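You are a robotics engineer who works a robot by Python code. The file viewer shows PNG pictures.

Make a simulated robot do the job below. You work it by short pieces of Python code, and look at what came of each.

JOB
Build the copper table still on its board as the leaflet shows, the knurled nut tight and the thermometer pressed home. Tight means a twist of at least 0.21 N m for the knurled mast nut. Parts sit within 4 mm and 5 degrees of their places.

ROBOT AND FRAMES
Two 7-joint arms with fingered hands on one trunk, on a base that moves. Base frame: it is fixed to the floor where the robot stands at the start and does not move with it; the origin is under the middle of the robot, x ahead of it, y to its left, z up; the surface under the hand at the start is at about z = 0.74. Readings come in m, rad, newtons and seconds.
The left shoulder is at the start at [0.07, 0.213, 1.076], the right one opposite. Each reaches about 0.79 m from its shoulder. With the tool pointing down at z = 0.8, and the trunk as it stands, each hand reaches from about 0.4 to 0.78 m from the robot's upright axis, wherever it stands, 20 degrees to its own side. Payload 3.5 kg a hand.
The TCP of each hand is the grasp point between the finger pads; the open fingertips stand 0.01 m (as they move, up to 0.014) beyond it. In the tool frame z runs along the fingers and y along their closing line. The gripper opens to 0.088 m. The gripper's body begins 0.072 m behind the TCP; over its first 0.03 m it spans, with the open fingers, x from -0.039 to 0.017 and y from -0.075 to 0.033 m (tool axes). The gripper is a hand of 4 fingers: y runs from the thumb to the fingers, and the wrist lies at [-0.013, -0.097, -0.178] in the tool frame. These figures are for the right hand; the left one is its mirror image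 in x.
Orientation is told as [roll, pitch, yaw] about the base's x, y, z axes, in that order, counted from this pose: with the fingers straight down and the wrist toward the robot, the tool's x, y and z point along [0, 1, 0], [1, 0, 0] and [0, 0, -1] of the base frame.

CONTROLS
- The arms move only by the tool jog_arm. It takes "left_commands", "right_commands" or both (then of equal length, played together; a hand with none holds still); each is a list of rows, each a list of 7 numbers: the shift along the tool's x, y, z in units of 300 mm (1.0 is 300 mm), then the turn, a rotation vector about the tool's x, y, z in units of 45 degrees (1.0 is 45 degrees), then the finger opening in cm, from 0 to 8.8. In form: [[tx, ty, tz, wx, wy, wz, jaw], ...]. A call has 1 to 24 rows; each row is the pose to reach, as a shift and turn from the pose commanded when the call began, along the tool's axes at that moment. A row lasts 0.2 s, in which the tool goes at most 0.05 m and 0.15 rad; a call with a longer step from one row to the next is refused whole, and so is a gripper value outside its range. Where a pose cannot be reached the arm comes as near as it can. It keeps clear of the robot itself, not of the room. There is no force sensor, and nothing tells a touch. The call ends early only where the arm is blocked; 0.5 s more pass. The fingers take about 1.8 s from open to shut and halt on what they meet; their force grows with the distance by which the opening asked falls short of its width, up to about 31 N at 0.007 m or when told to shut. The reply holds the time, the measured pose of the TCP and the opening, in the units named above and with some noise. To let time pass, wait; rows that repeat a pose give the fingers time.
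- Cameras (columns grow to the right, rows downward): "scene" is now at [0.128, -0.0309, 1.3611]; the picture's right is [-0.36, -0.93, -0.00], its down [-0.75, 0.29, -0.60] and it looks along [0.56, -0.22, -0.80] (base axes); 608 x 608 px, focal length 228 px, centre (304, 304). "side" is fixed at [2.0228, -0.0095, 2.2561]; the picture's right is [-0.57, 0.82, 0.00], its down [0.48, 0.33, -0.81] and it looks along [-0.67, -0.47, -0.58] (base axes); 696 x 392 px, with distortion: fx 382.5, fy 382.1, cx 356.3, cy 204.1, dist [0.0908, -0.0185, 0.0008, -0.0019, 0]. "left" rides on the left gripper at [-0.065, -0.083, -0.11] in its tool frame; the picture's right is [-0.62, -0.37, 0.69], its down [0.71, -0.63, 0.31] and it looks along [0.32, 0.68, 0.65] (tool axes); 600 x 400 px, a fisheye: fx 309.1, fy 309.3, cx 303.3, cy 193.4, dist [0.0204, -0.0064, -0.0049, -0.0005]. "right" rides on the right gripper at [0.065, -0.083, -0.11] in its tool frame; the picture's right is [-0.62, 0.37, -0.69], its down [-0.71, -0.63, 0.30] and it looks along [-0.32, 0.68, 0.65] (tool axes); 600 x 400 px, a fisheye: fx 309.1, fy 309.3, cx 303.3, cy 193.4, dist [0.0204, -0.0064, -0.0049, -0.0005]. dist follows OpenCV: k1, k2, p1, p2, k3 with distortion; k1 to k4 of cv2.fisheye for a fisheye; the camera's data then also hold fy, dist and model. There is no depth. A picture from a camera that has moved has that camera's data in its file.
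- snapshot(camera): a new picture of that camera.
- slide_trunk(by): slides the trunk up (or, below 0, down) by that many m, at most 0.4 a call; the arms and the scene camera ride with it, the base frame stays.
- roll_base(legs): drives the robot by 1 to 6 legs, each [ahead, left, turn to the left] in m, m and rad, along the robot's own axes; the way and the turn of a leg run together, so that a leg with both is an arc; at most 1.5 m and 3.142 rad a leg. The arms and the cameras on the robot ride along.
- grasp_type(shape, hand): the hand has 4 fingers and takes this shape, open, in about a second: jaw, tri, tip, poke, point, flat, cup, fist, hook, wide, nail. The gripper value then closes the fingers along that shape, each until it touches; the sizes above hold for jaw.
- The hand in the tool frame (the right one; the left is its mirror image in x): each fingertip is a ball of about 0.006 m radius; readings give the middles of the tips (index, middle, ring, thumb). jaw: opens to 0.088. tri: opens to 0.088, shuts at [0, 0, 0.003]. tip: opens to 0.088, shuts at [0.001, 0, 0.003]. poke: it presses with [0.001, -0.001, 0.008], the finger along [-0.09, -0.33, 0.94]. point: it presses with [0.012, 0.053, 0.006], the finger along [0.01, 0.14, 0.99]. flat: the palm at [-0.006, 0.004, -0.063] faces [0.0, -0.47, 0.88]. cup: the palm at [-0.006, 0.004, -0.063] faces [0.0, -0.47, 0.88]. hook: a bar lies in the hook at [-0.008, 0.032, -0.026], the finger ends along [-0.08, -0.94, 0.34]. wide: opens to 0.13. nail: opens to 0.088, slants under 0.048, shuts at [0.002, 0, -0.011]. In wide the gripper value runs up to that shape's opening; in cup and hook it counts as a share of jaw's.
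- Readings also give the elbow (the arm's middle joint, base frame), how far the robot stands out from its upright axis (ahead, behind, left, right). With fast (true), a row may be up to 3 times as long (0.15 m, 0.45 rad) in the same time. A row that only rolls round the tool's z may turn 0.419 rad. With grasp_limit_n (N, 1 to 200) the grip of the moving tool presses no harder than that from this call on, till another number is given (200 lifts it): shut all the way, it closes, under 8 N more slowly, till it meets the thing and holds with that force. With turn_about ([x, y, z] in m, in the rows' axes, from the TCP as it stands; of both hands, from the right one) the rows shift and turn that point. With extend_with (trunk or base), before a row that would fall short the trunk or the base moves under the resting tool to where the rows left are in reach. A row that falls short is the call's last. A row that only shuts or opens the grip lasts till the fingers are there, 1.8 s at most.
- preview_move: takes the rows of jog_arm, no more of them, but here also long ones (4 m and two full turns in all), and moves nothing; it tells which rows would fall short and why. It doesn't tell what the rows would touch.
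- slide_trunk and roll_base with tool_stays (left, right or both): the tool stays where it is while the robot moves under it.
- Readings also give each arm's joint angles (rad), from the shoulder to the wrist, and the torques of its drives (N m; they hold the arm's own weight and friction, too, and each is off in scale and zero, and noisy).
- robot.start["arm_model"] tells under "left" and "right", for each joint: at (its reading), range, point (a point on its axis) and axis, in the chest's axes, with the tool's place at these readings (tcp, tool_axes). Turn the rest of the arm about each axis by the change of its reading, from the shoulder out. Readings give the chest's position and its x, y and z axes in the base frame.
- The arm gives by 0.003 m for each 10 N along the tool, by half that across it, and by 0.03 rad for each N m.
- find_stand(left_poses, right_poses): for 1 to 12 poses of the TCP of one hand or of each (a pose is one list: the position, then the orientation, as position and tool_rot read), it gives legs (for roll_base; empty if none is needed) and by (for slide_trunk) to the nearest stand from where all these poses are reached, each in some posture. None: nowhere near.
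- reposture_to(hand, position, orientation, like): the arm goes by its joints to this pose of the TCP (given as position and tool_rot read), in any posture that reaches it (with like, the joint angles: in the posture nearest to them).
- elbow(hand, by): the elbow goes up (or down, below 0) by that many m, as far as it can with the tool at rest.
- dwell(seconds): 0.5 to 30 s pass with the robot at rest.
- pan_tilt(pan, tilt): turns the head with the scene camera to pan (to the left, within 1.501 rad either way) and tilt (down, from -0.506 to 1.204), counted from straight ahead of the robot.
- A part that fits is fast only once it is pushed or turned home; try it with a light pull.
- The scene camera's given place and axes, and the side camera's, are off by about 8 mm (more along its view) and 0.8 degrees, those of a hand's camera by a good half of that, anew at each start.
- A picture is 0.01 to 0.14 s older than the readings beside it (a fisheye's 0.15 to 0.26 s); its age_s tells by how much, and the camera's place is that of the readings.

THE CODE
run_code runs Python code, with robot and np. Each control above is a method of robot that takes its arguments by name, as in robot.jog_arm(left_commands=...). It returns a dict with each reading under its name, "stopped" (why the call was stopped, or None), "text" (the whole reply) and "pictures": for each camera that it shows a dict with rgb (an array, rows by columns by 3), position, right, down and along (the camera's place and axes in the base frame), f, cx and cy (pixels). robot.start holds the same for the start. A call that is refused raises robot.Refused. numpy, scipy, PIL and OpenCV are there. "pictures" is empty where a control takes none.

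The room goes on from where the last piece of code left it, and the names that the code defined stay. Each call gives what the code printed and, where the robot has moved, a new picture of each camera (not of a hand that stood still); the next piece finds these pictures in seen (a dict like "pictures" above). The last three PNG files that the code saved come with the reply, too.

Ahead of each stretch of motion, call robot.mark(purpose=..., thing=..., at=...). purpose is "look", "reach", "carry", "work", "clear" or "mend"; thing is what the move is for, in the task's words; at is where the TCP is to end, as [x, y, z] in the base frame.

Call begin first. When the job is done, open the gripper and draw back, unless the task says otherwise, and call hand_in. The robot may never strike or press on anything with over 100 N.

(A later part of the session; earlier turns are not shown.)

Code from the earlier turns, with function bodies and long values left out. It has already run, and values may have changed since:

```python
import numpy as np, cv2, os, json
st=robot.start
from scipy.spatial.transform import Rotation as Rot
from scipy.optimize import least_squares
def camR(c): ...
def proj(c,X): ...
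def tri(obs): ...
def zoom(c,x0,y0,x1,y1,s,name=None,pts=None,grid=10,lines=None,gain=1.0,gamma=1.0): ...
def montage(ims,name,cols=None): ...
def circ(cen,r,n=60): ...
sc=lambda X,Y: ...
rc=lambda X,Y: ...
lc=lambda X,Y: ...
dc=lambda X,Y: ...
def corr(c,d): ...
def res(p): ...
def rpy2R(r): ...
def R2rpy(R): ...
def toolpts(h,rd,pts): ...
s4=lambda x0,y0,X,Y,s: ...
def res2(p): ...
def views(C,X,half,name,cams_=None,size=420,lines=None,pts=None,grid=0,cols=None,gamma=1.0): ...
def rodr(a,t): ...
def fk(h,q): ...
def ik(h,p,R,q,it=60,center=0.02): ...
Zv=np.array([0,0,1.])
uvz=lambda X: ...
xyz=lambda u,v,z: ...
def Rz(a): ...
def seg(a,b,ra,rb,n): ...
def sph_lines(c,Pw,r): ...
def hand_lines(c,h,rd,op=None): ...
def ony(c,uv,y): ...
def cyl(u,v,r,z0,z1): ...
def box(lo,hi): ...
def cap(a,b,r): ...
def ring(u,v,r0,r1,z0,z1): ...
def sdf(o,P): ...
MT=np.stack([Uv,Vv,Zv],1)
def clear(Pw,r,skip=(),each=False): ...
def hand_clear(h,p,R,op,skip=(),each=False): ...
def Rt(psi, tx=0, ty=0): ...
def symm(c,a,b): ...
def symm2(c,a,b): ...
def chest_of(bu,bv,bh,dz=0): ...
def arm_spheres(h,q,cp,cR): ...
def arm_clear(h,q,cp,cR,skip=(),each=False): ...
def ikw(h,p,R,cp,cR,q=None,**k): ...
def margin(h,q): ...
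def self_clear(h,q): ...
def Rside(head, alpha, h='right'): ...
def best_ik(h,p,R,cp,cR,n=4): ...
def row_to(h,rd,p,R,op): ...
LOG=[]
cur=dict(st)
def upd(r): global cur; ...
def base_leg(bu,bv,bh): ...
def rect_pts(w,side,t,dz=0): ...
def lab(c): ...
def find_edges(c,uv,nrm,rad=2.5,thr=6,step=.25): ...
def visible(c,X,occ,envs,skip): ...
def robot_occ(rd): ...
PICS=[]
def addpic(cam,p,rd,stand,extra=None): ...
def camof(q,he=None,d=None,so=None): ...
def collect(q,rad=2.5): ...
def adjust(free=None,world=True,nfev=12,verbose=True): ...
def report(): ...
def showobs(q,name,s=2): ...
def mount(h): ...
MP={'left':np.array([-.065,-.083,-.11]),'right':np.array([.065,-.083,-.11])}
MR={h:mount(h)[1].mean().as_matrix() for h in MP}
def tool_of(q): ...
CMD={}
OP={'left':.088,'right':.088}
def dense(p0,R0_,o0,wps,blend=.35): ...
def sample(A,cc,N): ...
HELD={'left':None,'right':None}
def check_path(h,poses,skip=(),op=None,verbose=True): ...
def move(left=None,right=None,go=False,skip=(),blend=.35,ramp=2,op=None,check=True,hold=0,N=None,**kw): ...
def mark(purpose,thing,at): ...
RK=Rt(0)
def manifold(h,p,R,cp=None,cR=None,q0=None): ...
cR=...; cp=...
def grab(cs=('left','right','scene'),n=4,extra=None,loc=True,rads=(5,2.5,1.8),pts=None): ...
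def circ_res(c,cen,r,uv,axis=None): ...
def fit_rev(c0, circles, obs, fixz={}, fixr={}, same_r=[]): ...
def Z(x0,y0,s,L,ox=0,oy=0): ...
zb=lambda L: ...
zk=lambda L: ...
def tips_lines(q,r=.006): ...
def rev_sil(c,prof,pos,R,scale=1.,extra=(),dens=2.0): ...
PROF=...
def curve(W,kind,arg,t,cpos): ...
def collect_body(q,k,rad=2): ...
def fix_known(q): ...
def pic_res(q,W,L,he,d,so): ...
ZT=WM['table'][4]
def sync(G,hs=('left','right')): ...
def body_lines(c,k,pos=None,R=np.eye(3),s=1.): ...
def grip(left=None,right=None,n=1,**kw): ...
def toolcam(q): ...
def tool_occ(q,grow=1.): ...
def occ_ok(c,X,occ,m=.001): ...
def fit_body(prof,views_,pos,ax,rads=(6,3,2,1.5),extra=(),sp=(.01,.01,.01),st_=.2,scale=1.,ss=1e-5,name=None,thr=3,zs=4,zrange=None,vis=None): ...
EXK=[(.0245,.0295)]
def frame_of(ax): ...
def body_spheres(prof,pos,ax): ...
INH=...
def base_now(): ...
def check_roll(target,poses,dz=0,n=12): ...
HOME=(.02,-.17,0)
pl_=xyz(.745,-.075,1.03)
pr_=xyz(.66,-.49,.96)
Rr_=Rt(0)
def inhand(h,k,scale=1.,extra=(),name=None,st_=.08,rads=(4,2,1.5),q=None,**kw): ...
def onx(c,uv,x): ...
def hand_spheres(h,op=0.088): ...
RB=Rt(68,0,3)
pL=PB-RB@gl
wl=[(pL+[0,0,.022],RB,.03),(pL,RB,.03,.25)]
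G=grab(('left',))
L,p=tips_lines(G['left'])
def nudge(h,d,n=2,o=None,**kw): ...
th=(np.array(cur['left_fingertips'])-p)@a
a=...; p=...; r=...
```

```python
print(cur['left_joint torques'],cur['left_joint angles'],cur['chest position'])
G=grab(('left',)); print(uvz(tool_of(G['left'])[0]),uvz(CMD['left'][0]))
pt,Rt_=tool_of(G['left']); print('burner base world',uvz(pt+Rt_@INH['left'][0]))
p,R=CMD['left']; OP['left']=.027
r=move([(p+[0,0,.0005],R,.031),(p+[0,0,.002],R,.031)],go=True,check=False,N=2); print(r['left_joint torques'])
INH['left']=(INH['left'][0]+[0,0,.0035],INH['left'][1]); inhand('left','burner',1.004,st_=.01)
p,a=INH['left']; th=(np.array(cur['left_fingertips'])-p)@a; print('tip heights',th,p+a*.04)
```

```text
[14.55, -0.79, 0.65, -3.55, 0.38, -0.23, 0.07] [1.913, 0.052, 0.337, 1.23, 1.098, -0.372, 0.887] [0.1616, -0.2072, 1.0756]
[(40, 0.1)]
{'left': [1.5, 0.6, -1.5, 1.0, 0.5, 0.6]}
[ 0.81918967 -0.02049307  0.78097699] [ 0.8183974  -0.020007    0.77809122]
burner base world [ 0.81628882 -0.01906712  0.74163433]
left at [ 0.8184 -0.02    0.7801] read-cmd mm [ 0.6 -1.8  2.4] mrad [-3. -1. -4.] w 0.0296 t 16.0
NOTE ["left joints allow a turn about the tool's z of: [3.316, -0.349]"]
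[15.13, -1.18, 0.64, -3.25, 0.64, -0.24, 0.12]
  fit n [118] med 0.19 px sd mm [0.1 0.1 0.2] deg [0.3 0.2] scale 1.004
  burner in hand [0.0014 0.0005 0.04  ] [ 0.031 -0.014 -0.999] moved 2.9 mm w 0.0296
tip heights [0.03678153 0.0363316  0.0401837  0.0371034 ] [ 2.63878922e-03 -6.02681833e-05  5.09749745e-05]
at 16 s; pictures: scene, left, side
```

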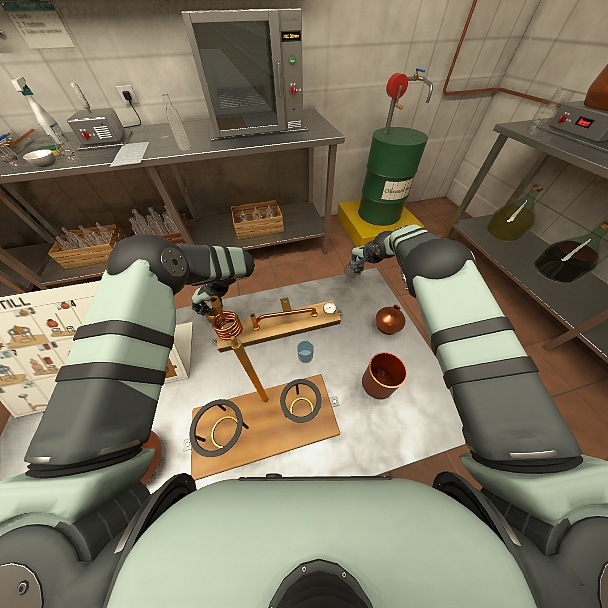

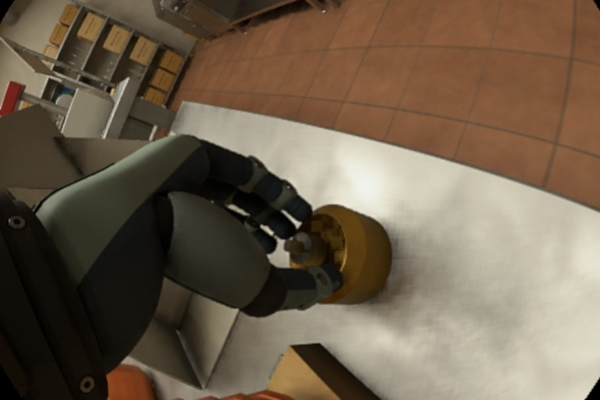

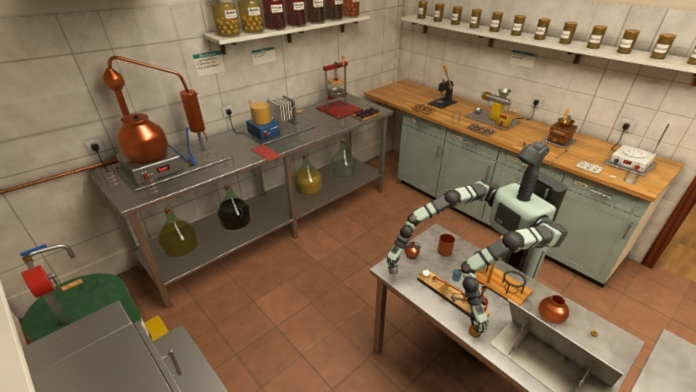

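```python
r=nudge('left',[0,0,.0036],n=2,hold=1); print(r['left_joint torques'])
r=grip(0,grasp_limit_n=14,n=2); print(r['left_joint torques'])
INH['left']=(INH['left'][0]+[0,0,.0025],INH['left'][1]); inhand('left','burner',1.004,name='a.png'); p,a=INH['left']; print('tip heights',(np.array(cur['left_fingertips'])-p)@a,p+a*.04)
```

```text
left at [ 0.8184 -0.02    0.7837] read-cmd mm [-0.7 -0.2  1.6] mrad [-5. -1. -4.] w 0.0311 t 16.8
NOTE ["left joints allow a turn about the tool's z of: [3.316, -0.349]"]
[16.57, -1.4, 0.61, -4.48, 0.84, -0.02, 0.11]
left w 0.0077 [[-0.0062, 0.0071, 0.0035], [0.0106, 0.0096, 0.0035], [0.023, 0.0025, 0.0016], [-0.0003, -0.0109, 0.0016]] [-0.3 -0.4  1.5] t 18.7
[]
[16.61, -1.25, 0.44, -4.27, 0.85, 0.05, 0.13]
  fit n [129] med 0.16 px sd mm [0.1 0.1 0.2] deg [0.3 0.3] scale 1.004
  burner in hand [0.0015 0.0006 0.0429] [ 0.047 -0.004 -0.999] moved 0.4 mm w 0.0077
tip heights [0.03892979 0.03970915 0.04221641 0.0411734 ] [0.00341427 0.00047226 0.00290588]
at 19 s; pictures: scene, left, side, a.png
```

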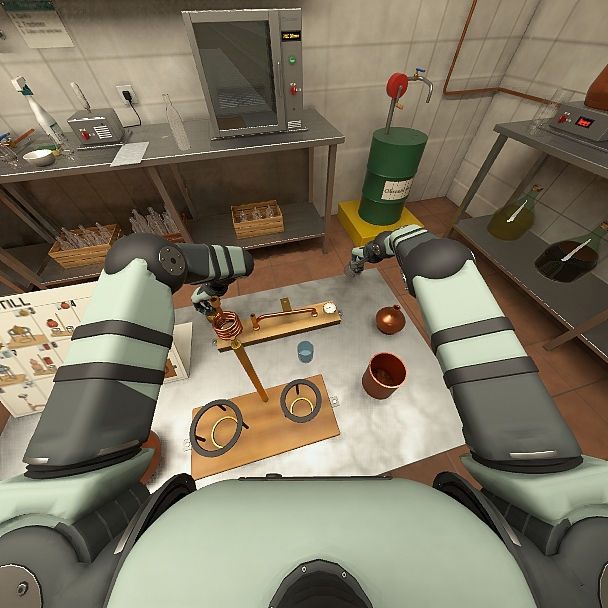

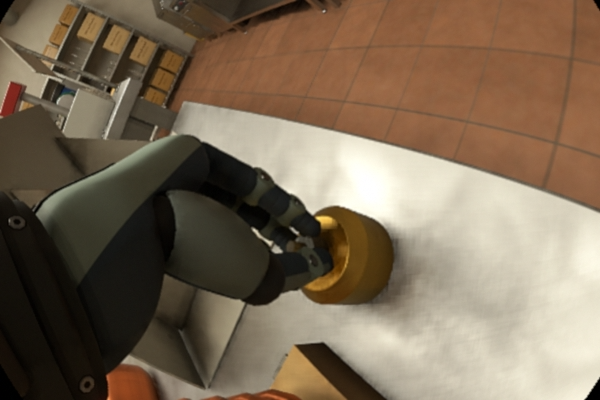

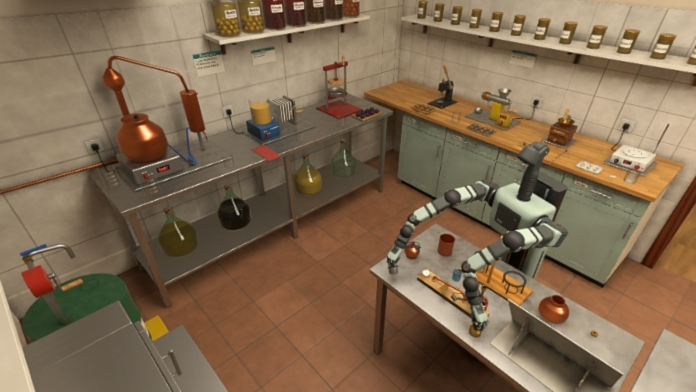

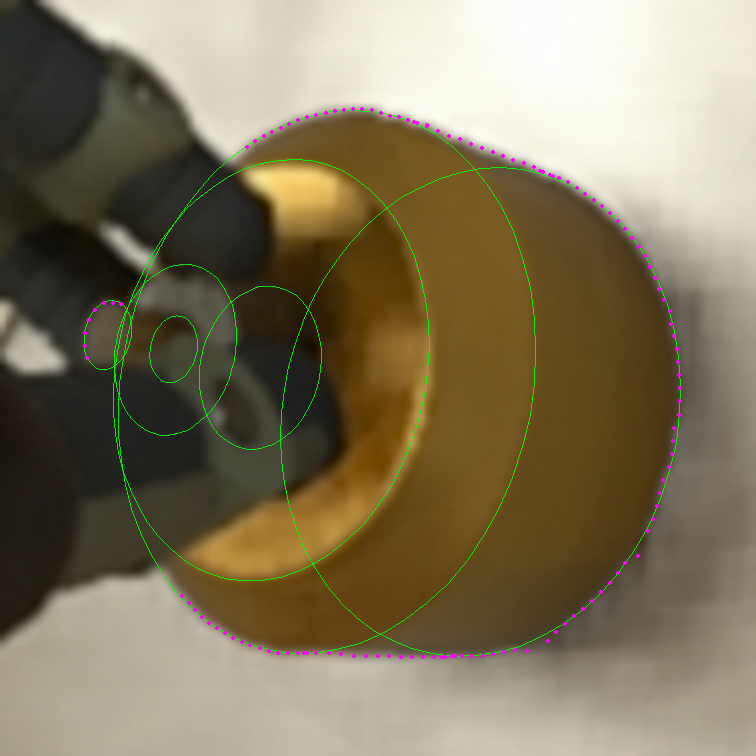

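```python
mark('carry','burner',xyz(.4604,-.0347,.797))
r=nudge('left',[0,0,.018],n=4,hold=1); d1=inhand('left','burner',1.004,name='a.png'); print(r['left_fingertips'],r['left_joint torques'])
```

```text
left at [ 0.8184 -0.02    0.8017] read-cmd mm [ 0.5 -1.8  1.4] mrad [-5. -1. -4.] w 0.0073 t 19.9
NOTE ["left joints allow a turn about the tool's z of: [3.491, -0.349]"]
  fit n [131] med 0.20 px sd mm [0.1 0.1 0.2] deg [0.3 0.3] scale 1.004
  burner in hand [ 0.0018 -0.0007  0.0436] [ 0.042  0.023 -0.999] moved 1.5 mm w 0.0073
[[-0.0062, 0.0071, 0.0035], [0.0084, 0.0096, 0.0048], [0.023, 0.0025, 0.0016], [-0.0003, -0.0109, 0.0016]] [17.2, -1.4, 0.58, -4.44, 0.94, 0.1, 0.17]
at 20 s; pictures: scene, left, side, a.png
```

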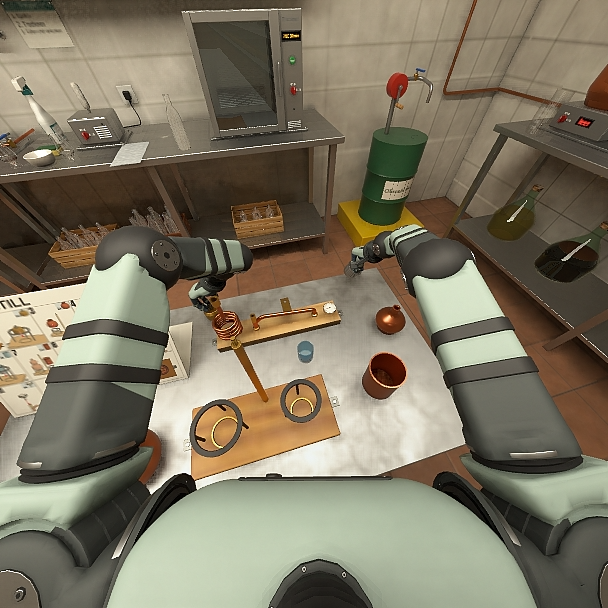

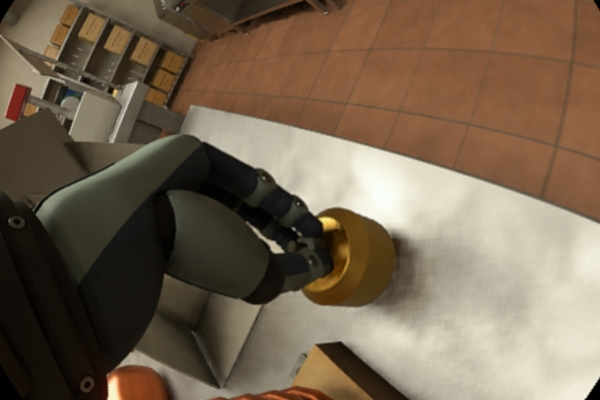

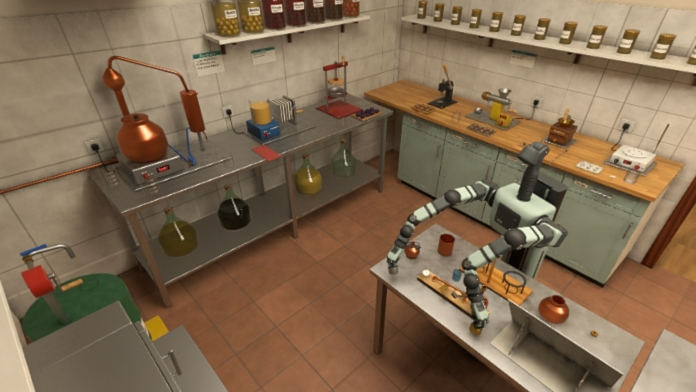

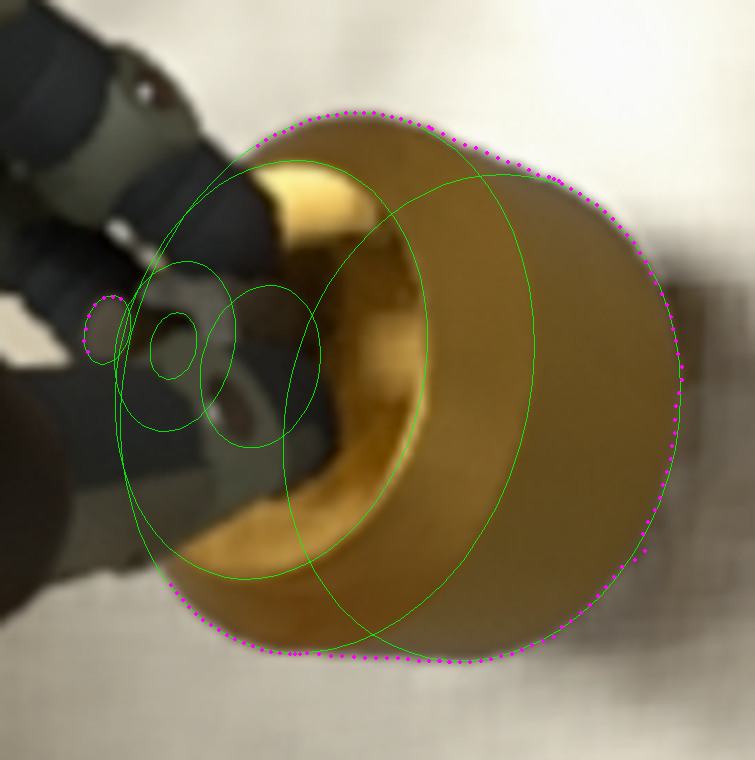

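```python
r=upd(robot.dwell(seconds=1.0)); d1=inhand('left','burner',1.004); print(r['left_fingertips'],r['t'])
inhand('right','basket',.9916,EXK,rads=(2,1.5)); print(r['right_fingertips'])
```

```text
fit n [130] med 0.18 px sd mm [0.1 0.1 0.2] deg [0.3 0.3] scale 1.004
  burner in hand [ 0.0016 -0.0013  0.0433] [ 0.044  0.046 -0.998] moved 0.7 mm w 0.0075
[[-0.0062, 0.0071, 0.0035], [0.009, 0.0113, 0.0035], [0.023, 0.0025, 0.0016], [-0.0003, -0.0109, 0.0016]] 20.9
  fit n [54] med 0.26 px sd mm [0.2 0.3 0.6] deg [0.4 0.4] scale 0.992
  basket in hand [0.0049 0.0083 0.0334] [-0.261 -0.105 -0.96 ] moved 2.4 mm w 0.0001
[[0.0048, -0.0041, 0.0009], [-0.0078, 0.0028, 0.0028], [-0.0234, -0.0012, 0.0009], [-0.0014, 0.0008, -0.0009]]
at 21 s; pictures: scene, side
```

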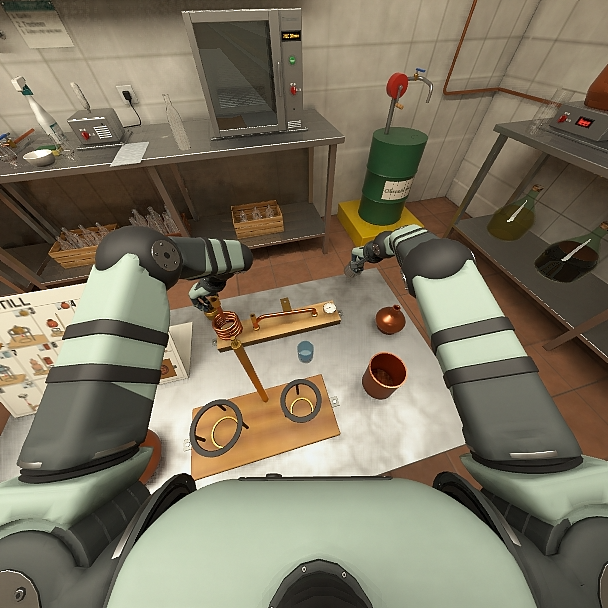

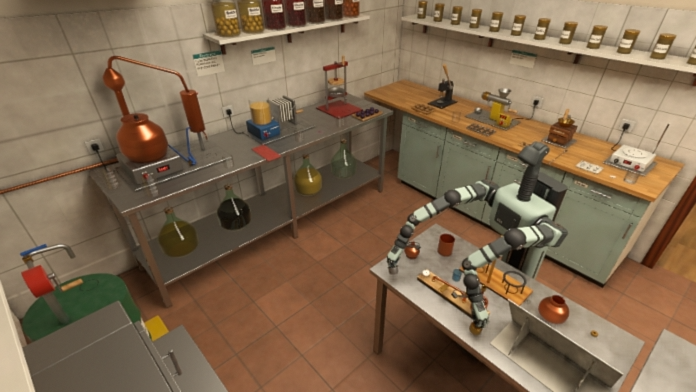

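```python
HELD['left']=body_spheres(PROF['burner'],*INH['left'])
Rl_=Rt(10,0,3)
wl=[(xyz(.82,-.022,.95),RB,0,.85),(xyz(.80,-.04,1.02),Rt(48,0,3),0,.85),(pl_,Rl_,0,.85)]
wr=[(xyz(.80,-.51,.90),RK,0),(pr_,Rr_,0)]
check_roll(HOME,{'left':(pl_,Rl_),'right':(pr_,Rr_)})
r=move(wl,wr,go=True,op=.012,skip=['table'],ramp=3)
inhand('left','burner',1.004,name='a.png'); inhand('right','basket',.9916,EXK,name='b.png'); print(r['left_elbow'],r['left_joint angles'],r['right_joint angles'],r['left_fingertips'])
```

```text
left roll min [(0.051, 'coil', 'held', np.float64(0.18)), (0.052, 'coil', 'held', np.float64(0.09))] ends at [0.527 0.057 1.03 ] ik 0.0
right roll min [(0.083, 'head', 'held', np.float64(0.0)), (0.084, 'cooler', 'held', np.float64(1.0))] ends at [ 0.554 -0.366  0.96 ] ik 0.0
left 16 rows; hand (0.025, 'coil', 0) arm (0.042, 'coil', 0) held (0.03, 'rack', 0) ikerr 0.0000 margin 0.16 [ 2.8   0.31  0.52  1.94  0.93 -0.26  0.13]
right 16 rows; hand (0.111, 'head', 10) arm (0.137, 'head', 0) held (0.081, 'head', 11) ikerr 0.0000 margin 0.23 [ 2.7  -0.09 -0.2   1.96 -0.38 -0.11 -0.19]
left at [ 0.745 -0.075  1.03 ] read-cmd mm [-0.4  0.6  0.9] mrad [-2.  4. -4.] w 0.0074 t 24.4
right at [ 0.66 -0.49  0.96] read-cmd mm [-0.9 -4.2 -1.5] mrad [0. 0. 3.] w 0.0001 t 24.4
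NOTE ["left joints allow a turn about the tool's z of: [4.538, -1.222]", "right joints allow a turn about the tool's z of: [0.175, -1.571]"]
  fit n [131] med 0.19 px sd mm [0.1 0.1 0.2] deg [0.3 0.3] scale 1.004
  burner in hand [ 0.0028 -0.0011  0.043 ] [ 0.018  0.032 -0.999] moved 1.2 mm w 0.0074
  fit n [59] med 0.55 px sd mm [0.4 0.5 0.4] deg [0.6 0.5] scale 0.992
  basket in hand [0.0069 0.0044 0.03  ] [-0.289 -0.068 -0.955] moved 5.6 mm w 0.0001
[0.4447, -0.0402, 1.3428] [2.82, 0.269, 0.461, 1.95, 0.855, -0.283, 0.141] [2.663, -0.19, -0.318, 1.946, -0.529, -0.094, -0.136] [[-0.0062, 0.0071, 0.0035], [0.0097, 0.0107, 0.0026], [0.023, 0.0025, 0.0016], [-0.0003, -0.0109, 0.0016]]
at 24 s; pictures: scene, right, left, side, a.png, b.png
```

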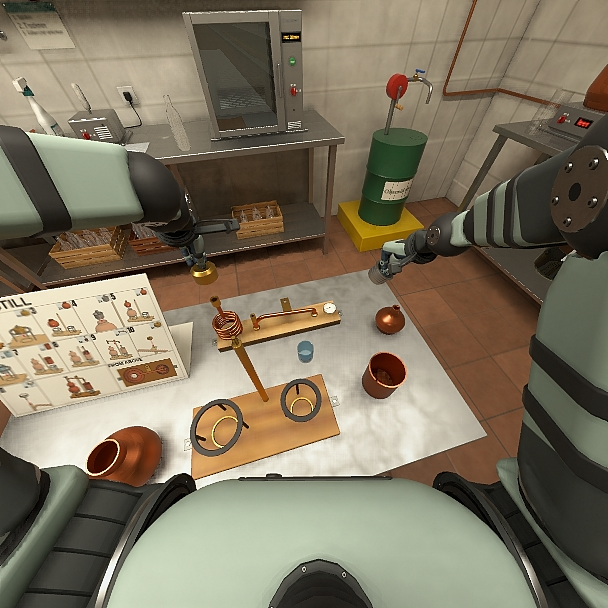

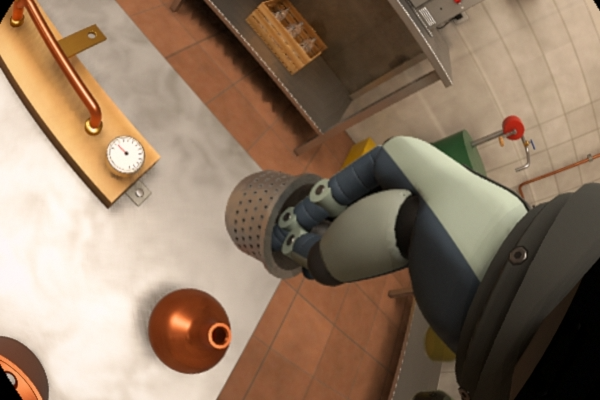

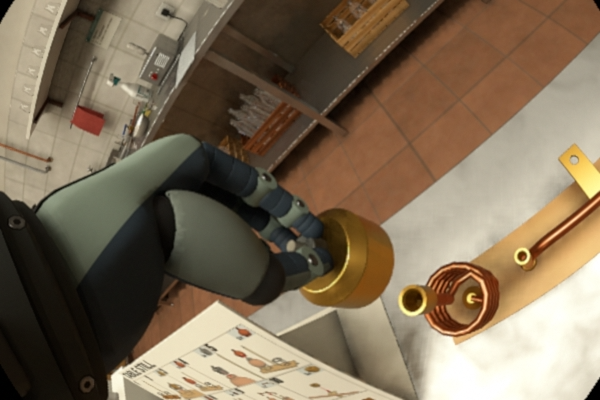

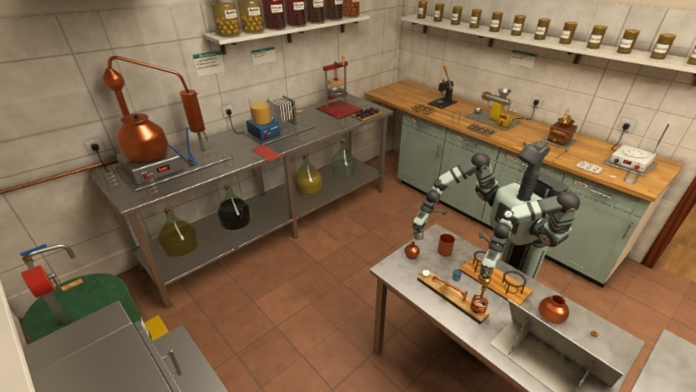

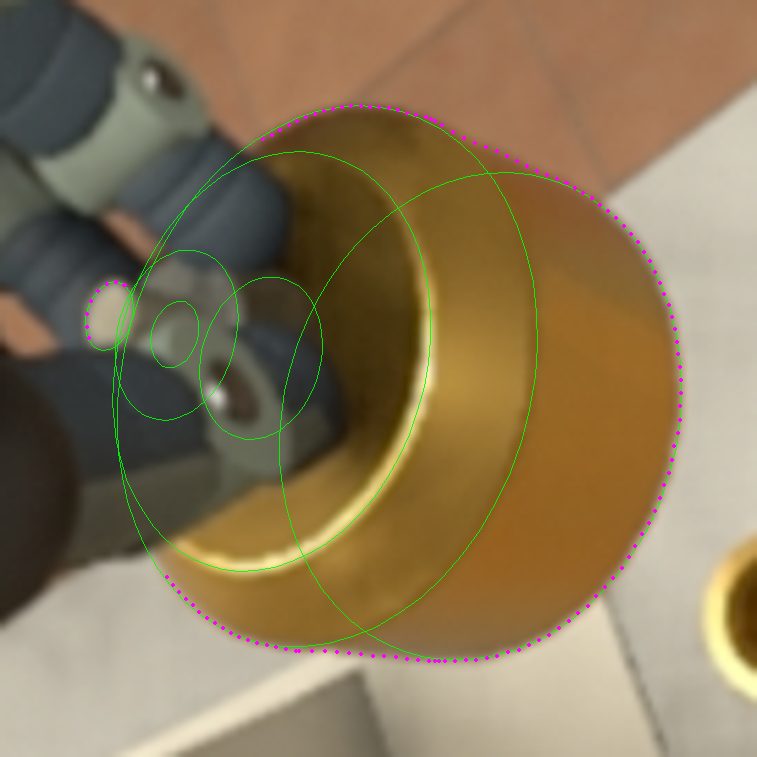

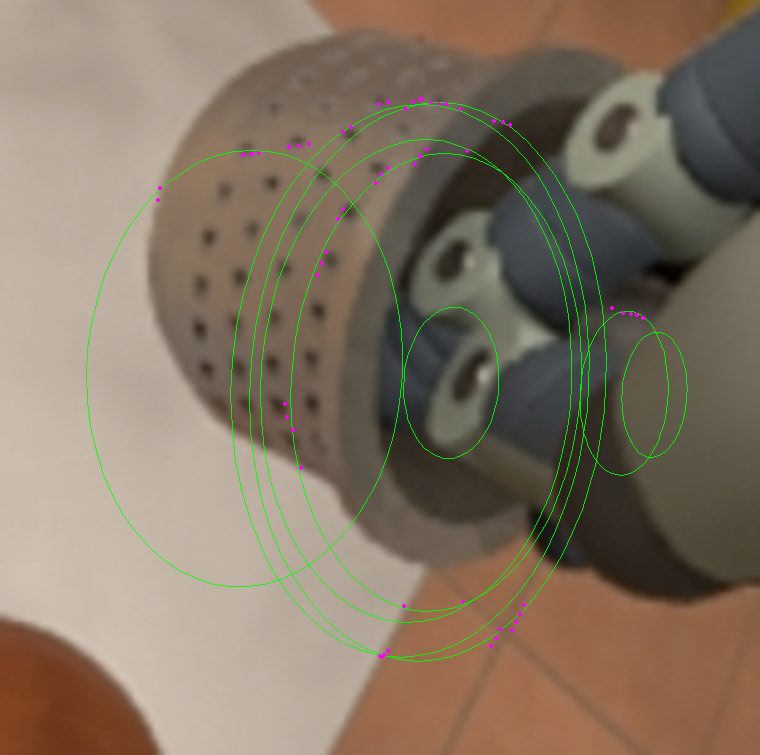

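```python
G=grab(('left','right','scene'),extra=None)
tc=toolcam(G['right']); zoom(tc,210,155,350,295,7,'a.png',gain=1.2,gamma=.8); print(cur['right_fingertips'])
zoom(camof(G['scene']),355,235,425,295,12,'b.png',gain=1.2,gamma=.8)
```

```text
[(38, 0.44), (59, 0.09), (365, 0.08)]
{'left': [-0.2, -1.3, 0.1, -1.2, 0.1, -3.4], 'right': [0.7, -0.6, 0.1, -0.0, 0.1, 0.3], 'scene': [0.1, -0.1, 0.3, 0.0, 0.1, 0.2]}
[[0.0048, -0.0041, 0.0009], [-0.0078, 0.0028, 0.0028], [-0.0234, -0.0012, 0.0009], [-0.0014, 0.0008, -0.0009]]
at 24 s; pictures: a.png, b.png
```

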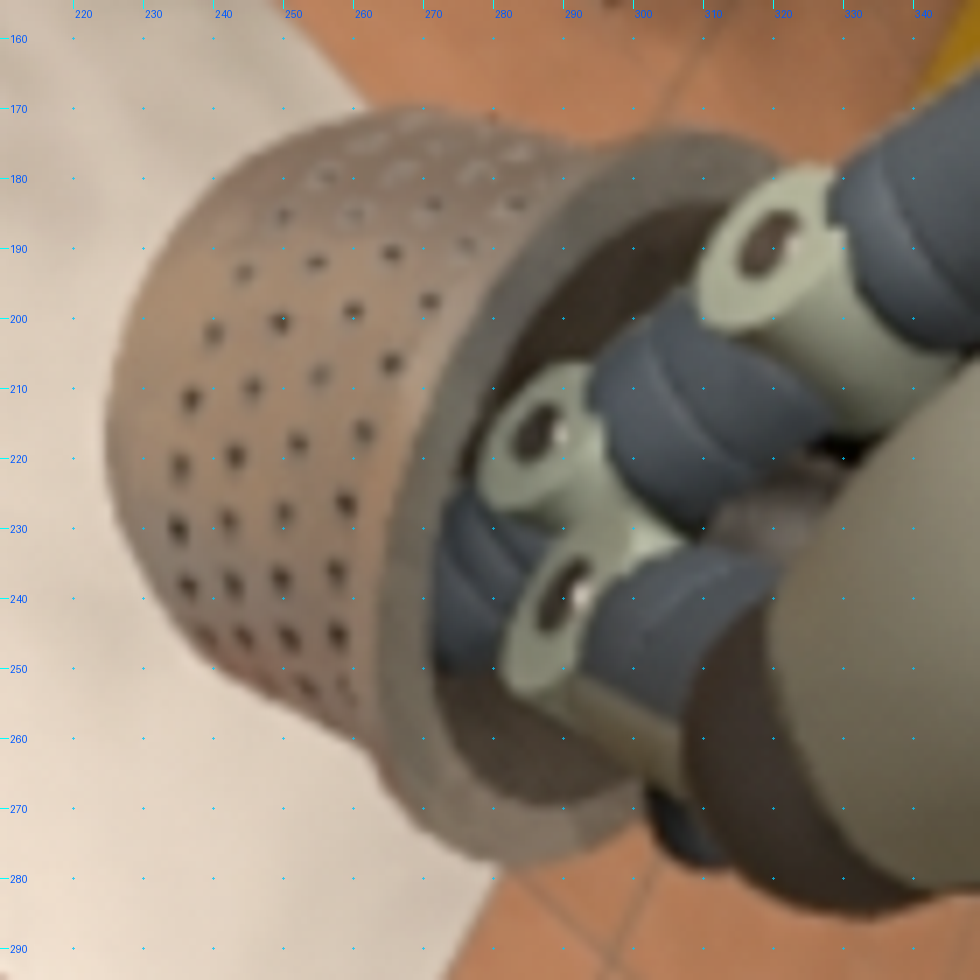

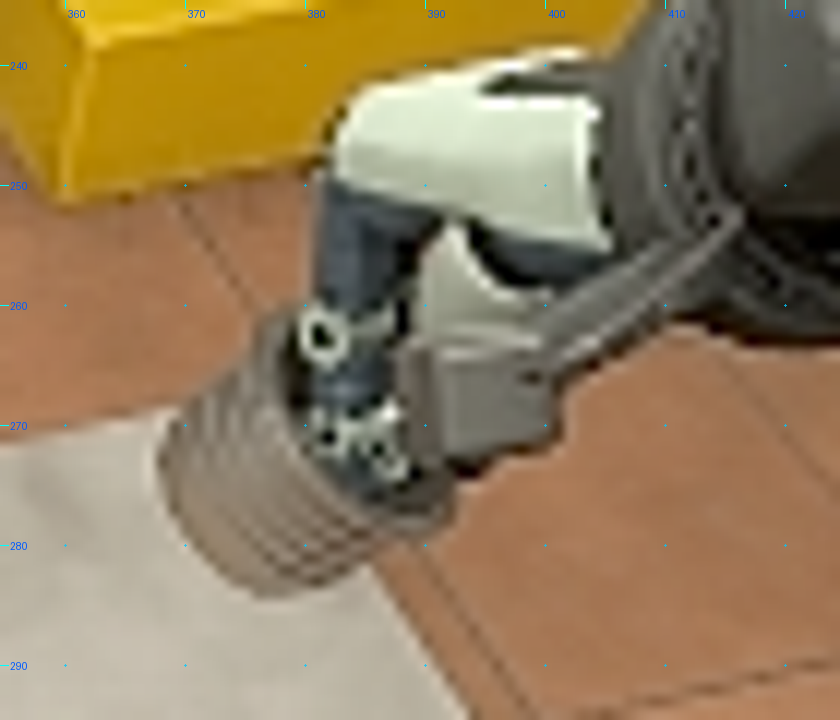

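```python
PICS.remove(G['left'])
def fit_pts(obs,pos,ax,scale=1.):
    # obs: (cam,r,z,points)
    F=frame_of(ax); A=lambda x:(F@Rot.from_rotvec([x[3],x[4],0]).as_matrix())[:,2]
    f=lambda x:np.concatenate([circ_res(c,x[:3]+scale*z*A(x),scale*r,uv,A(x)) if r>0 else proj(c,x[:3]+scale*z*A(x))[0]-uv[0] for c,r,z,uv in obs])
    s=least_squares(f,np.r_[pos,0,0],x_scale=[.001,.001,.001,.02,.02],loss='soft_l1'); print('  rms',np.sqrt(np.mean(s.fun**2))); return s.x[:3],A(s.x)
zk=lambda L:Z(210,155,7,L)
p,a=fit_pts([(tc,.0261,0,zk([(105,430),(118,335),(165,230),(250,150),(340,112),(400,103),(125,530),(160,610),(205,665)])),(tc,.0299,.0295,zk([(690,129),(760,147),(378,620),(395,490),(460,335),(545,210),(430,835),(520,866),(600,848)])),(tc,.0245,.0295,zk([(700,203),(620,228),(540,310),(436,680),(470,775),(545,806),(610,795)]))],np.array([.003,.018,.028]),[-.25,-.5,-.8],.9916)
INH['right']=(p,a); print(p,a,np.degrees(np.arccos(-a[2])),'knob',p+a*.046,'rim',p+a*.0295)
HELD['right']=body_spheres(PROF['basket'],p,a)
def upright(R,a):
    w=R@a; v=np.cross(w,Zv); s_=np.linalg.norm(v); return R if s_<1e-9 else rodr(v/s_,np.arctan2(s_,w[2]))@R
cp=np.array(cur['chest position']); cR=np.array(cur['chest axes']).T
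for spot in((.60,-.405),(.77,-.51),(.74,-.52)):
  for psi in(-20,0,20):
    R=upright(Rt(psi),a); pt=xyz(*spot,ZT+.002)-R@p; q,e=ikw('right',pt,R,cp,cR,np.array(cur['right_joint angles']))
    print(spot,psi,np.round(uvz(pt),3),round(e,4),round(margin('right',q),2),hand_clear('right',pt,R,.025,each=True),arm_clear('right',q,cp,cR))
for spot in((.60,-.405),(.72,-.52)):
    q=best_ik('right',xyz(*spot,.79),Rt(0),*chest_of(*HOME)); print(spot,q)
```

```text
Traceback (most recent call last):
  File "code44", line 2, in <module>
    PICS.remove(G['left'])
    ~~~~~~~~~~~^^^^^^^^^^^
ValueError: The truth value of an array with more than one element is ambiguous. Use a.any() or a.all()
at 24 s; pictures: none, as the robot has not moved
```

```python
def drop(q): PICS[:]=[x for x in PICS if x is not q]
drop(G['left'])
def fit_pts(obs,pos,ax,scale=1.):
    F=frame_of(ax); A=lambda x:(F@Rot.from_rotvec([x[3],x[4],0]).as_matrix())[:,2]
    f=lambda x:np.concatenate([circ_res(c,x[:3]+scale*z*A(x),scale*r,uv,A(x)) if r>0 else proj(c,x[:3]+scale*z*A(x))[0]-uv[0] for c,r,z,uv in obs])
    s=least_squares(f,np.r_[pos,0,0],x_scale=[.001,.001,.001,.02,.02],loss='soft_l1'); print('  rms',np.sqrt(np.mean(s.fun**2))); return s.x[:3],A(s.x)
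zk=lambda L:Z(210,155,7,L)
p,a=fit_pts([(tc,.0261,0,zk([(105,430),(118,335),(165,230),(250,150),(340,112),(400,103),(125,530),(160,610),(205,665)])),(tc,.0299,.0295,zk([(690,129),(760,147),(378,620),(395,490),(460,335),(545,210),(430,835),(520,866),(600,848)])),(tc,.0245,.0295,zk([(700,203),(620,228),(540,310),(436,680),(470,775),(545,806),(610,795)]))],np.array([.003,.018,.028]),[-.25,-.5,-.8],.9916)
INH['right']=(p,a); print(p,a,np.degrees(np.arccos(-a[2])),'knob',p+a*.046,'rim',p+a*.0295)
HELD['right']=body_spheres(PROF['basket'],p,a)
def upright(R,a):
    w=R@a; v=np.cross(w,Zv); s_=np.linalg.norm(v); return R if s_<1e-9 else rodr(v/s_,np.arctan2(s_,w[2]))@R
cp=np.array(cur['chest position']); cR=np.array(cur['chest axes']).T
for spot in((.60,-.405),(.77,-.51),(.74,-.52)):
  for psi in(-20,0,20):
    R=upright(Rt(psi),a); pt=xyz(*spot,ZT+.002)-R@p; q,e=ikw('right',pt,R,cp,cR,np.array(cur['right_joint angles']))
    print(spot,psi,np.round(uvz(pt),3),round(e,4),round(margin('right',q),2),hand_clear('right',pt,R,.025,each=True),arm_clear('right',q,cp,cR))
for spot in((.60,-.405),(.72,-.52)):
    q=best_ik('right',xyz(*spot,.79),Rt(0),*chest_of(*HOME)); print(spot,q)
```

```text
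rms 1.5282034390083135
[0.01242722 0.01825559 0.02195781] [-0.50974804 -0.20841379 -0.83469792] 33.41560292729184 knob [-0.01102119  0.00866856 -0.01643829] rim [-0.00261035  0.01210739 -0.00266578]
(0.6, -0.405) -20 [ 0.589 -0.399  0.772] 0.0 0.17 {'table': np.float64(0.013)} (np.float64(0.07946967829193927), 'mast')
(0.6, -0.405) 0 [ 0.587 -0.403  0.772] 0.0 0.26 {'table': np.float64(0.013), 'ringR': np.float64(0.022)} (np.float64(0.08883970518239143), 'ringR')
(0.6, -0.405) 20 [ 0.588 -0.408  0.772] 0.0 0.37 {'table': np.float64(0.013), 'ringR': np.float64(0.035), 'cooler': np.float64(0.033)} (np.float64(0.07286824072924061), 'cooler')
(0.77, -0.51) -20 [ 0.759 -0.504  0.772] 0.0 0.14 {'table': np.float64(0.013)} (np.float64(0.12154960617961069), 'pipe')
(0.77, -0.51) 0 [ 0.757 -0.508  0.772] 0.0 0.27 {'table': np.float64(0.013)} (np.float64(0.12580180208284844), 'thermo')
(0.77, -0.51) 20 [ 0.758 -0.513  0.772] 0.0 0.29 {'table': np.float64(0.013)} (np.float64(0.10237093982388765), 'head')
(0.74, -0.52) -20 [ 0.729 -0.514  0.772] 0.0 0.19 {'table': np.float64(0.013)} (np.float64(0.12435145810156573), 'thermo')
(0.74, -0.52) 0 [ 0.727 -0.518  0.772] 0.0 0.28 {'table': np.float64(0.013), 'head': np.float64(0.029)} (np.float64(0.11318097148545292), 'head')
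(0.74, -0.52) 20 [ 0.728 -0.523  0.772] 0.0 0.34 {'table': np.float64(0.013), 'head': np.float64(0.023)} (np.float64(0.09149712818547331), 'head')
(0.6, -0.405) [ 2.14063836 -0.09007266 -0.24904935  1.70063922 -0.24801402  0.19936962
  0.0592136 ]
(0.72, -0.52) [ 1.70638959  0.18996166 -0.46532119  0.67916204 -0.51707642 -0.27887327
  0.23667882]
at 24 s; pictures: none, as the robot has not moved
```

```python
def into(c,p,R):
    c2=dict(c); c2['position']=R.T@(c['position']-p)
    for k in('right','down','along'): c2[k]=R.T@c[k]
    return c2
def fit_free(obs,pos,ax,prm):
    names=list(prm); F=frame_of(ax); A=lambda x:(F@Rot.from_rotvec([x[3],x[4],0]).as_matrix())[:,2]; x0=np.r_[pos,0,0,[prm[n] for n in names]]
    g=lambda x,k:x[5+names.index(k)] if isinstance(k,str) else k
    f=lambda x:np.concatenate([circ_res(c,x[:3]+g(x,z)*A(x),g(x,r),uv,A(x)) for c,r,z,uv in obs]+[(x[5:]-x0[5:])/.003])
    s=least_squares(f,x0,x_scale=[.001,.001,.001,.02,.02]+[.001]*len(names),loss='soft_l1'); print('  rms',np.sqrt(np.mean(s.fun**2)),dict(zip(names,np.round(s.x[5:],4)))); return s.x[:3],A(s.x)
sc_=into(camof(G['scene']),*CMD['right']); zs_=lambda L:Z(355,235,12,L)
obs=[(tc,'rb',0,zk([(105,430),(118,335),(165,230),(250,150),(340,112),(400,103),(125,530),(160,610),(205,665)])),(tc,'ro','h',zk([(690,129),(760,147),(378,620),(395,490),(460,335),(545,210),(430,835),(520,866),(600,848)])),(tc,'ri','h',zk([(700,203),(620,228),(540,310),(436,680),(470,775),(545,806),(610,795)])),
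 (sc_,'rb',0,zs_([(158,465),(172,515),(215,572),(275,597)])),(sc_,'ro','h',zs_([(270,315),(256,345),(275,420),(340,495),(420,535),(452,515)]))]
p,a=fit_free(obs,p,a,{'rb':.0259,'ro':.0296,'ri':.0243,'h':.0293}); print(p,a,np.degrees(np.arccos(-a[2])))
```

```text
rms 0.6562503132609668 {'rb': np.float64(0.0241), 'ro': np.float64(0.0281), 'ri': np.float64(0.0231), 'h': np.float64(0.0322)}
[0.01515538 0.01574059 0.01942221] [-0.47866287 -0.23798128 -0.84513121] 32.31400318929534
at 24 s; pictures: none, as the robot has not moved
```

```python
INH['right']=(p,a)
print([(i,q['cam'],q['rd']['t']) for i,q in enumerate(PICS)])
PROF['basket']=[(.0241,0),(.0245,.029),(.0281,.029),(.0281,.0322),(.0076,.0322),(.0076,.052),(.0057,.055)]; EXK=[(.0231,.0322)]
V=[(camof(PICS[i]),None) for i in(0,2,4,5,6)]
pp,aa,s_=fit_body(PROF['basket'],V,xyz(.8262,-.5095,.744),Zv,st_=1e-4,ss=.05,extra=EXK,rads=(1.5,1.5,1),name='a.png'); print(uvz(pp),s_)
for i in(11,13):
    q=PICS[i]; pp,aa,s_=fit_body(PROF['basket'],[(toolcam(q),tool_occ(q))],np.array([.002,-.006+.004*(i==13),.038]),[0,0,-1],st_=.01,extra=EXK,rads=(6,4,2,1.5),name='b.png'); pt,Rt_=tool_of(q); print(pp,uvz(pt+Rt_@pp),uvz(pt),uvz(np.array(q['rd']['right_position'])))
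```

```text
[(0, 'scene', 0.0), (1, 'left', 0.0), (2, 'right', 0.0), (3, 'side', 0.0), (4, 'scene', 3.6), (5, 'left', 3.6), (6, 'right', 3.6), (7, 'left', 7.7), (8, 'right', 7.7), (9, 'scene', 7.7), (10, 'left', 9.5), (11, 'right', 9.5), (12, 'left', 11.0), (13, 'right', 11.0), (14, 'left', 12.1), (15, 'right', 12.1), (16, 'scene', 12.1), (17, 'left', 13.8), (18, 'left', 15.1), (19, 'right', 24.4), (20, 'scene', 24.4)]
  fit n [37, 44, 32, 58, 49] med 0.17 px sd mm [0.3 0.2 0.5] deg [0. 0.] scale 1.006
[ 0.82445886 -0.50953015  0.74491931] 1.0055810525879123
  fit n [188] med 0.35 px sd mm [0.1 0.2 0.2] deg [0.2 0.2] scale 1.000
[ 0.00099213 -0.00579318  0.04215871] [ 0.82289109 -0.50935729  0.74880803] [ 0.82875315 -0.5102662   0.79095909] [ 0.82623696 -0.51287088  0.789     ]
  fit n [185] med 0.22 px sd mm [0.1 0.1 0.2] deg [0.2 0.2] scale 1.000
[ 0.00082893 -0.00122698  0.04165984] [ 0.82721784 -0.50922243  0.74916092] [ 0.82851453 -0.50998054  0.79082   ] [ 0.82641301 -0.51273301  0.7889    ]
at 24 s; pictures: a.png, b.png
```

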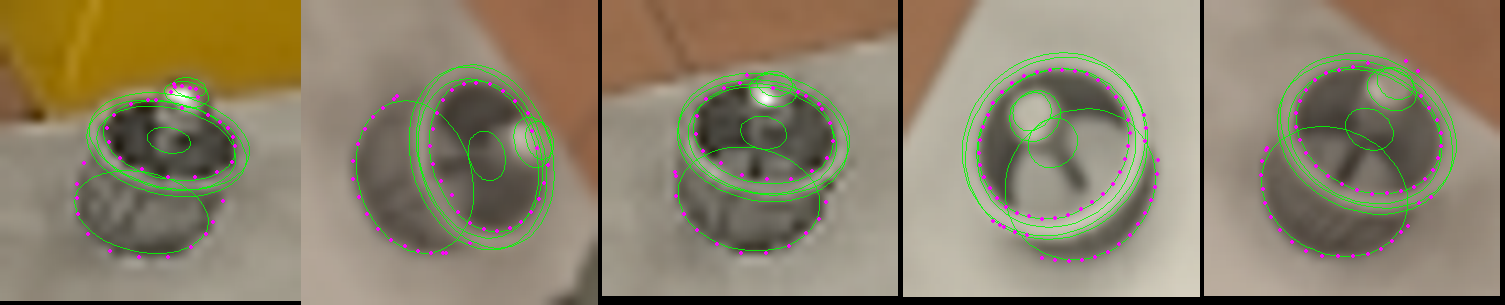

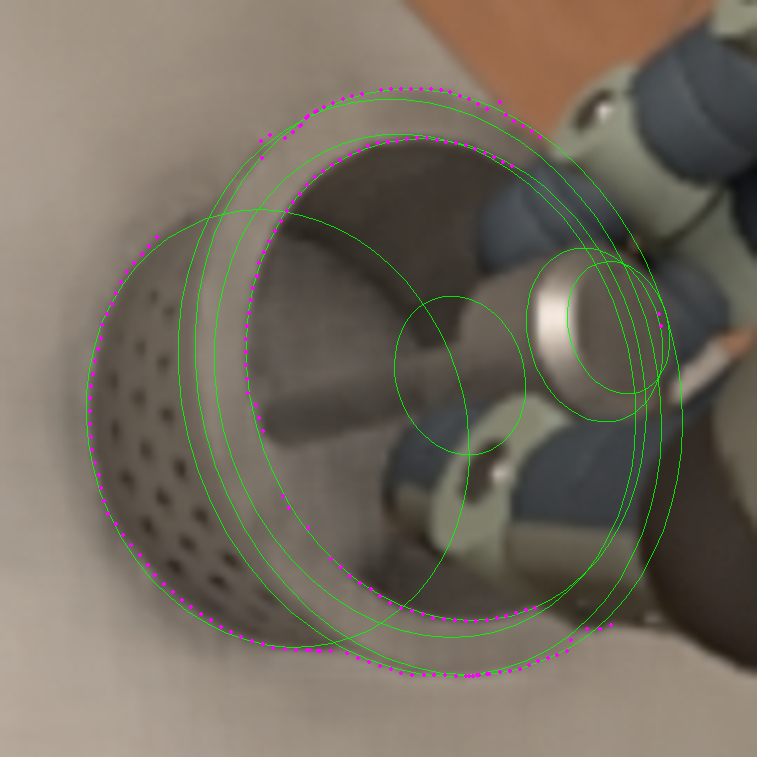

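```python
p,a=INH['right']; HELD['right']=body_spheres(PROF['basket'],p,a)
RS=upright(Rt(15),a); ps=xyz(.607,-.40,ZT+.0035+.003)-RS@p
wr=[(xyz(.61,-.42,.86),RS,0),(ps+[0,0,.025],RS,0,.7),(ps,RS,0,.3)]
mark('mend','basket',ps)
r=move(right=wr,go=True,skip=['table'],hold=1)
print(r['right_joint torques'])
G=grab(('right','scene')); zoom(camof(G['scene']),310,300,400,380,10,'a.png')
print(uvz(tool_of(G['right'])[0]))
```

```text
right 12 rows; hand (0.035, 'ringR', 10) arm (0.087, 'cooler', 10) held (0.045, 'rack', 10) ikerr 0.0000 margin 0.13 [ 2.12 -0.06  0.63  2.05  0.87  0.36 -0.31]
right at [ 0.5984 -0.4054  0.7754] read-cmd mm [-0.9 -4.   0.3] mrad [-2.  2.  2.] w 0.0001 t 28.3
NOTE ["right joints allow a turn about the tool's z of: [0.524, -2.269]"]
[13.16, 1.95, 2.04, -1.86, 0.53, 0.38, 0.1]
[(17, 0.14), (330, 0.08)]
{'right': [0.9, 0.4, -0.0, -0.4, 0.8, -0.2], 'scene': [0.1, -0.1, 0.2, 0.1, 0.0, 0.2]}
[ 0.59869797 -0.40728458  0.77669107]
at 28 s; pictures: scene, right, side, a.png
```

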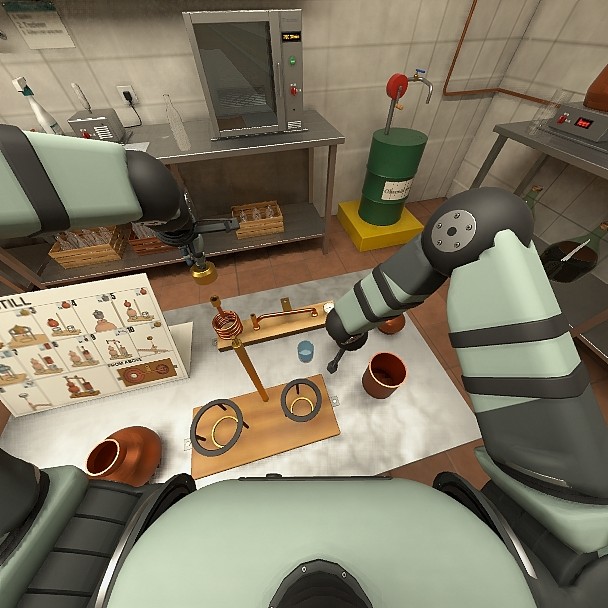

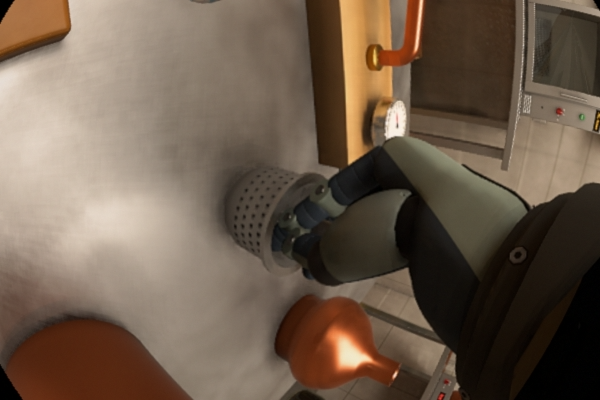

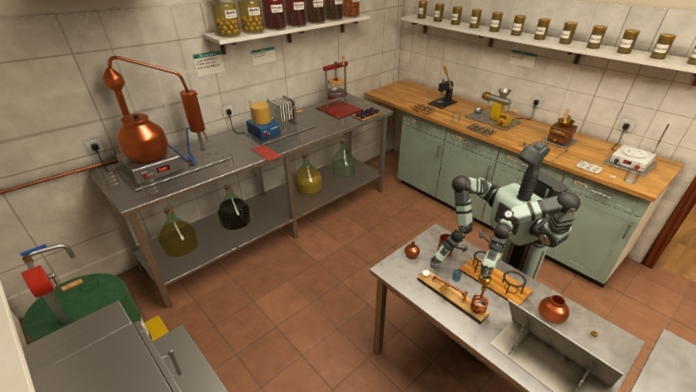

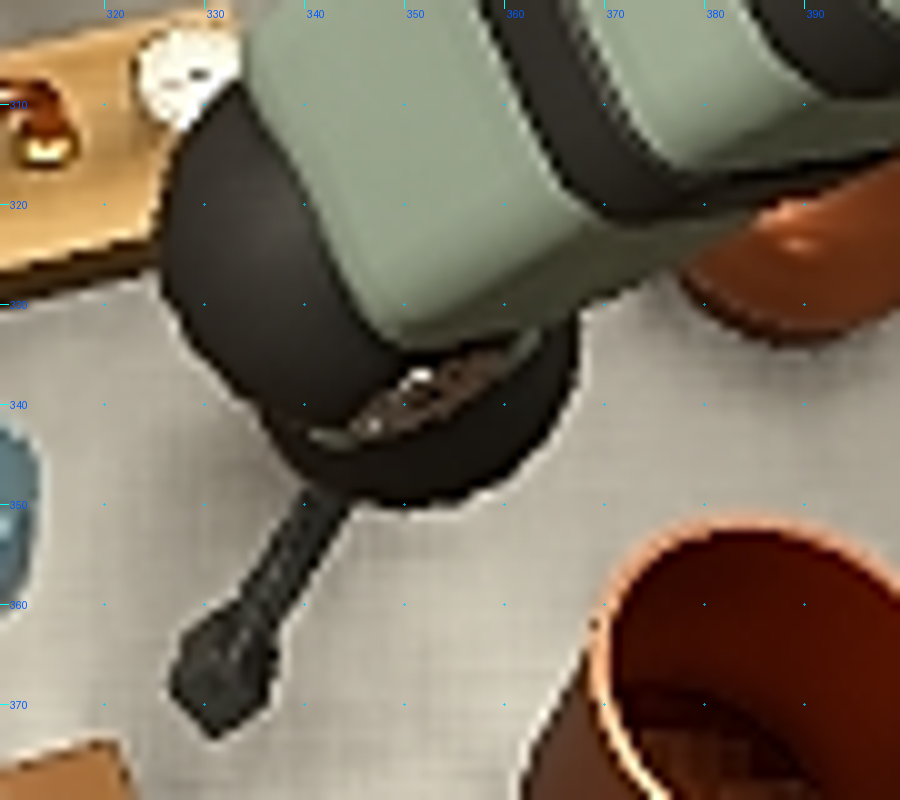

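```python
def rows_abs(h,poses,**kw):
    p0,Ra=CMD[h]; rows=[[float(x) for x in np.r_[Ra.T@(p-p0)/.3,Rot.from_matrix(Ra.T@R).as_rotvec()/(np.pi/4),o*100]] for p,R,o in poses]
    r=upd(robot.jog_arm(**{h+'_commands':rows},**kw)); CMD[h]=(poses[-1][0],poses[-1][1]); OP[h]=poses[-1][2]
    dr=Rot.from_matrix(rpy2R(r[h+'_tool_rot'])@CMD[h][1].T).as_rotvec()
    print(h,'at',np.round(uvz(CMD[h][0]),4),'read-cmd',np.round(uvz(np.array(r[h+'_position'])-CMD[h][0])*1000,1),np.round(dr@MT*1000),'w',r[h+'_gripper_width'],'tq',r[h+'_joint torques'],'t',r['t'])
    ex=[l for l in r['text'].split('\n') if (':' not in l or l.split(':')[0] not in st) and 'allow a turn' not in l]
    if ex: print('NOTE',ex)
    return r
mark('clear','basket',ps+[0,0,.04])
p0,R=CMD['right']
r=rows_abs('right',[(p0+[0,0,z],R,o) for z,o in[(-.001,.005),(-.001,.01),(0,.015),(.003,.02),(.007,.025),(.012,.03),(.02,.035),(.03,.038),(.038,.04),(.04,.04)]])
```

```text
right at [ 0.5984 -0.4054  0.8154] read-cmd [-0.2 -3.7 -1. ] [ 3. -2. -2.] w 0.0354 tq [12.44, 2.1, 2.11, -2.12, 0.5, 0.24, 0.07] t 32.2
at 32 s; pictures: scene, right, side
```

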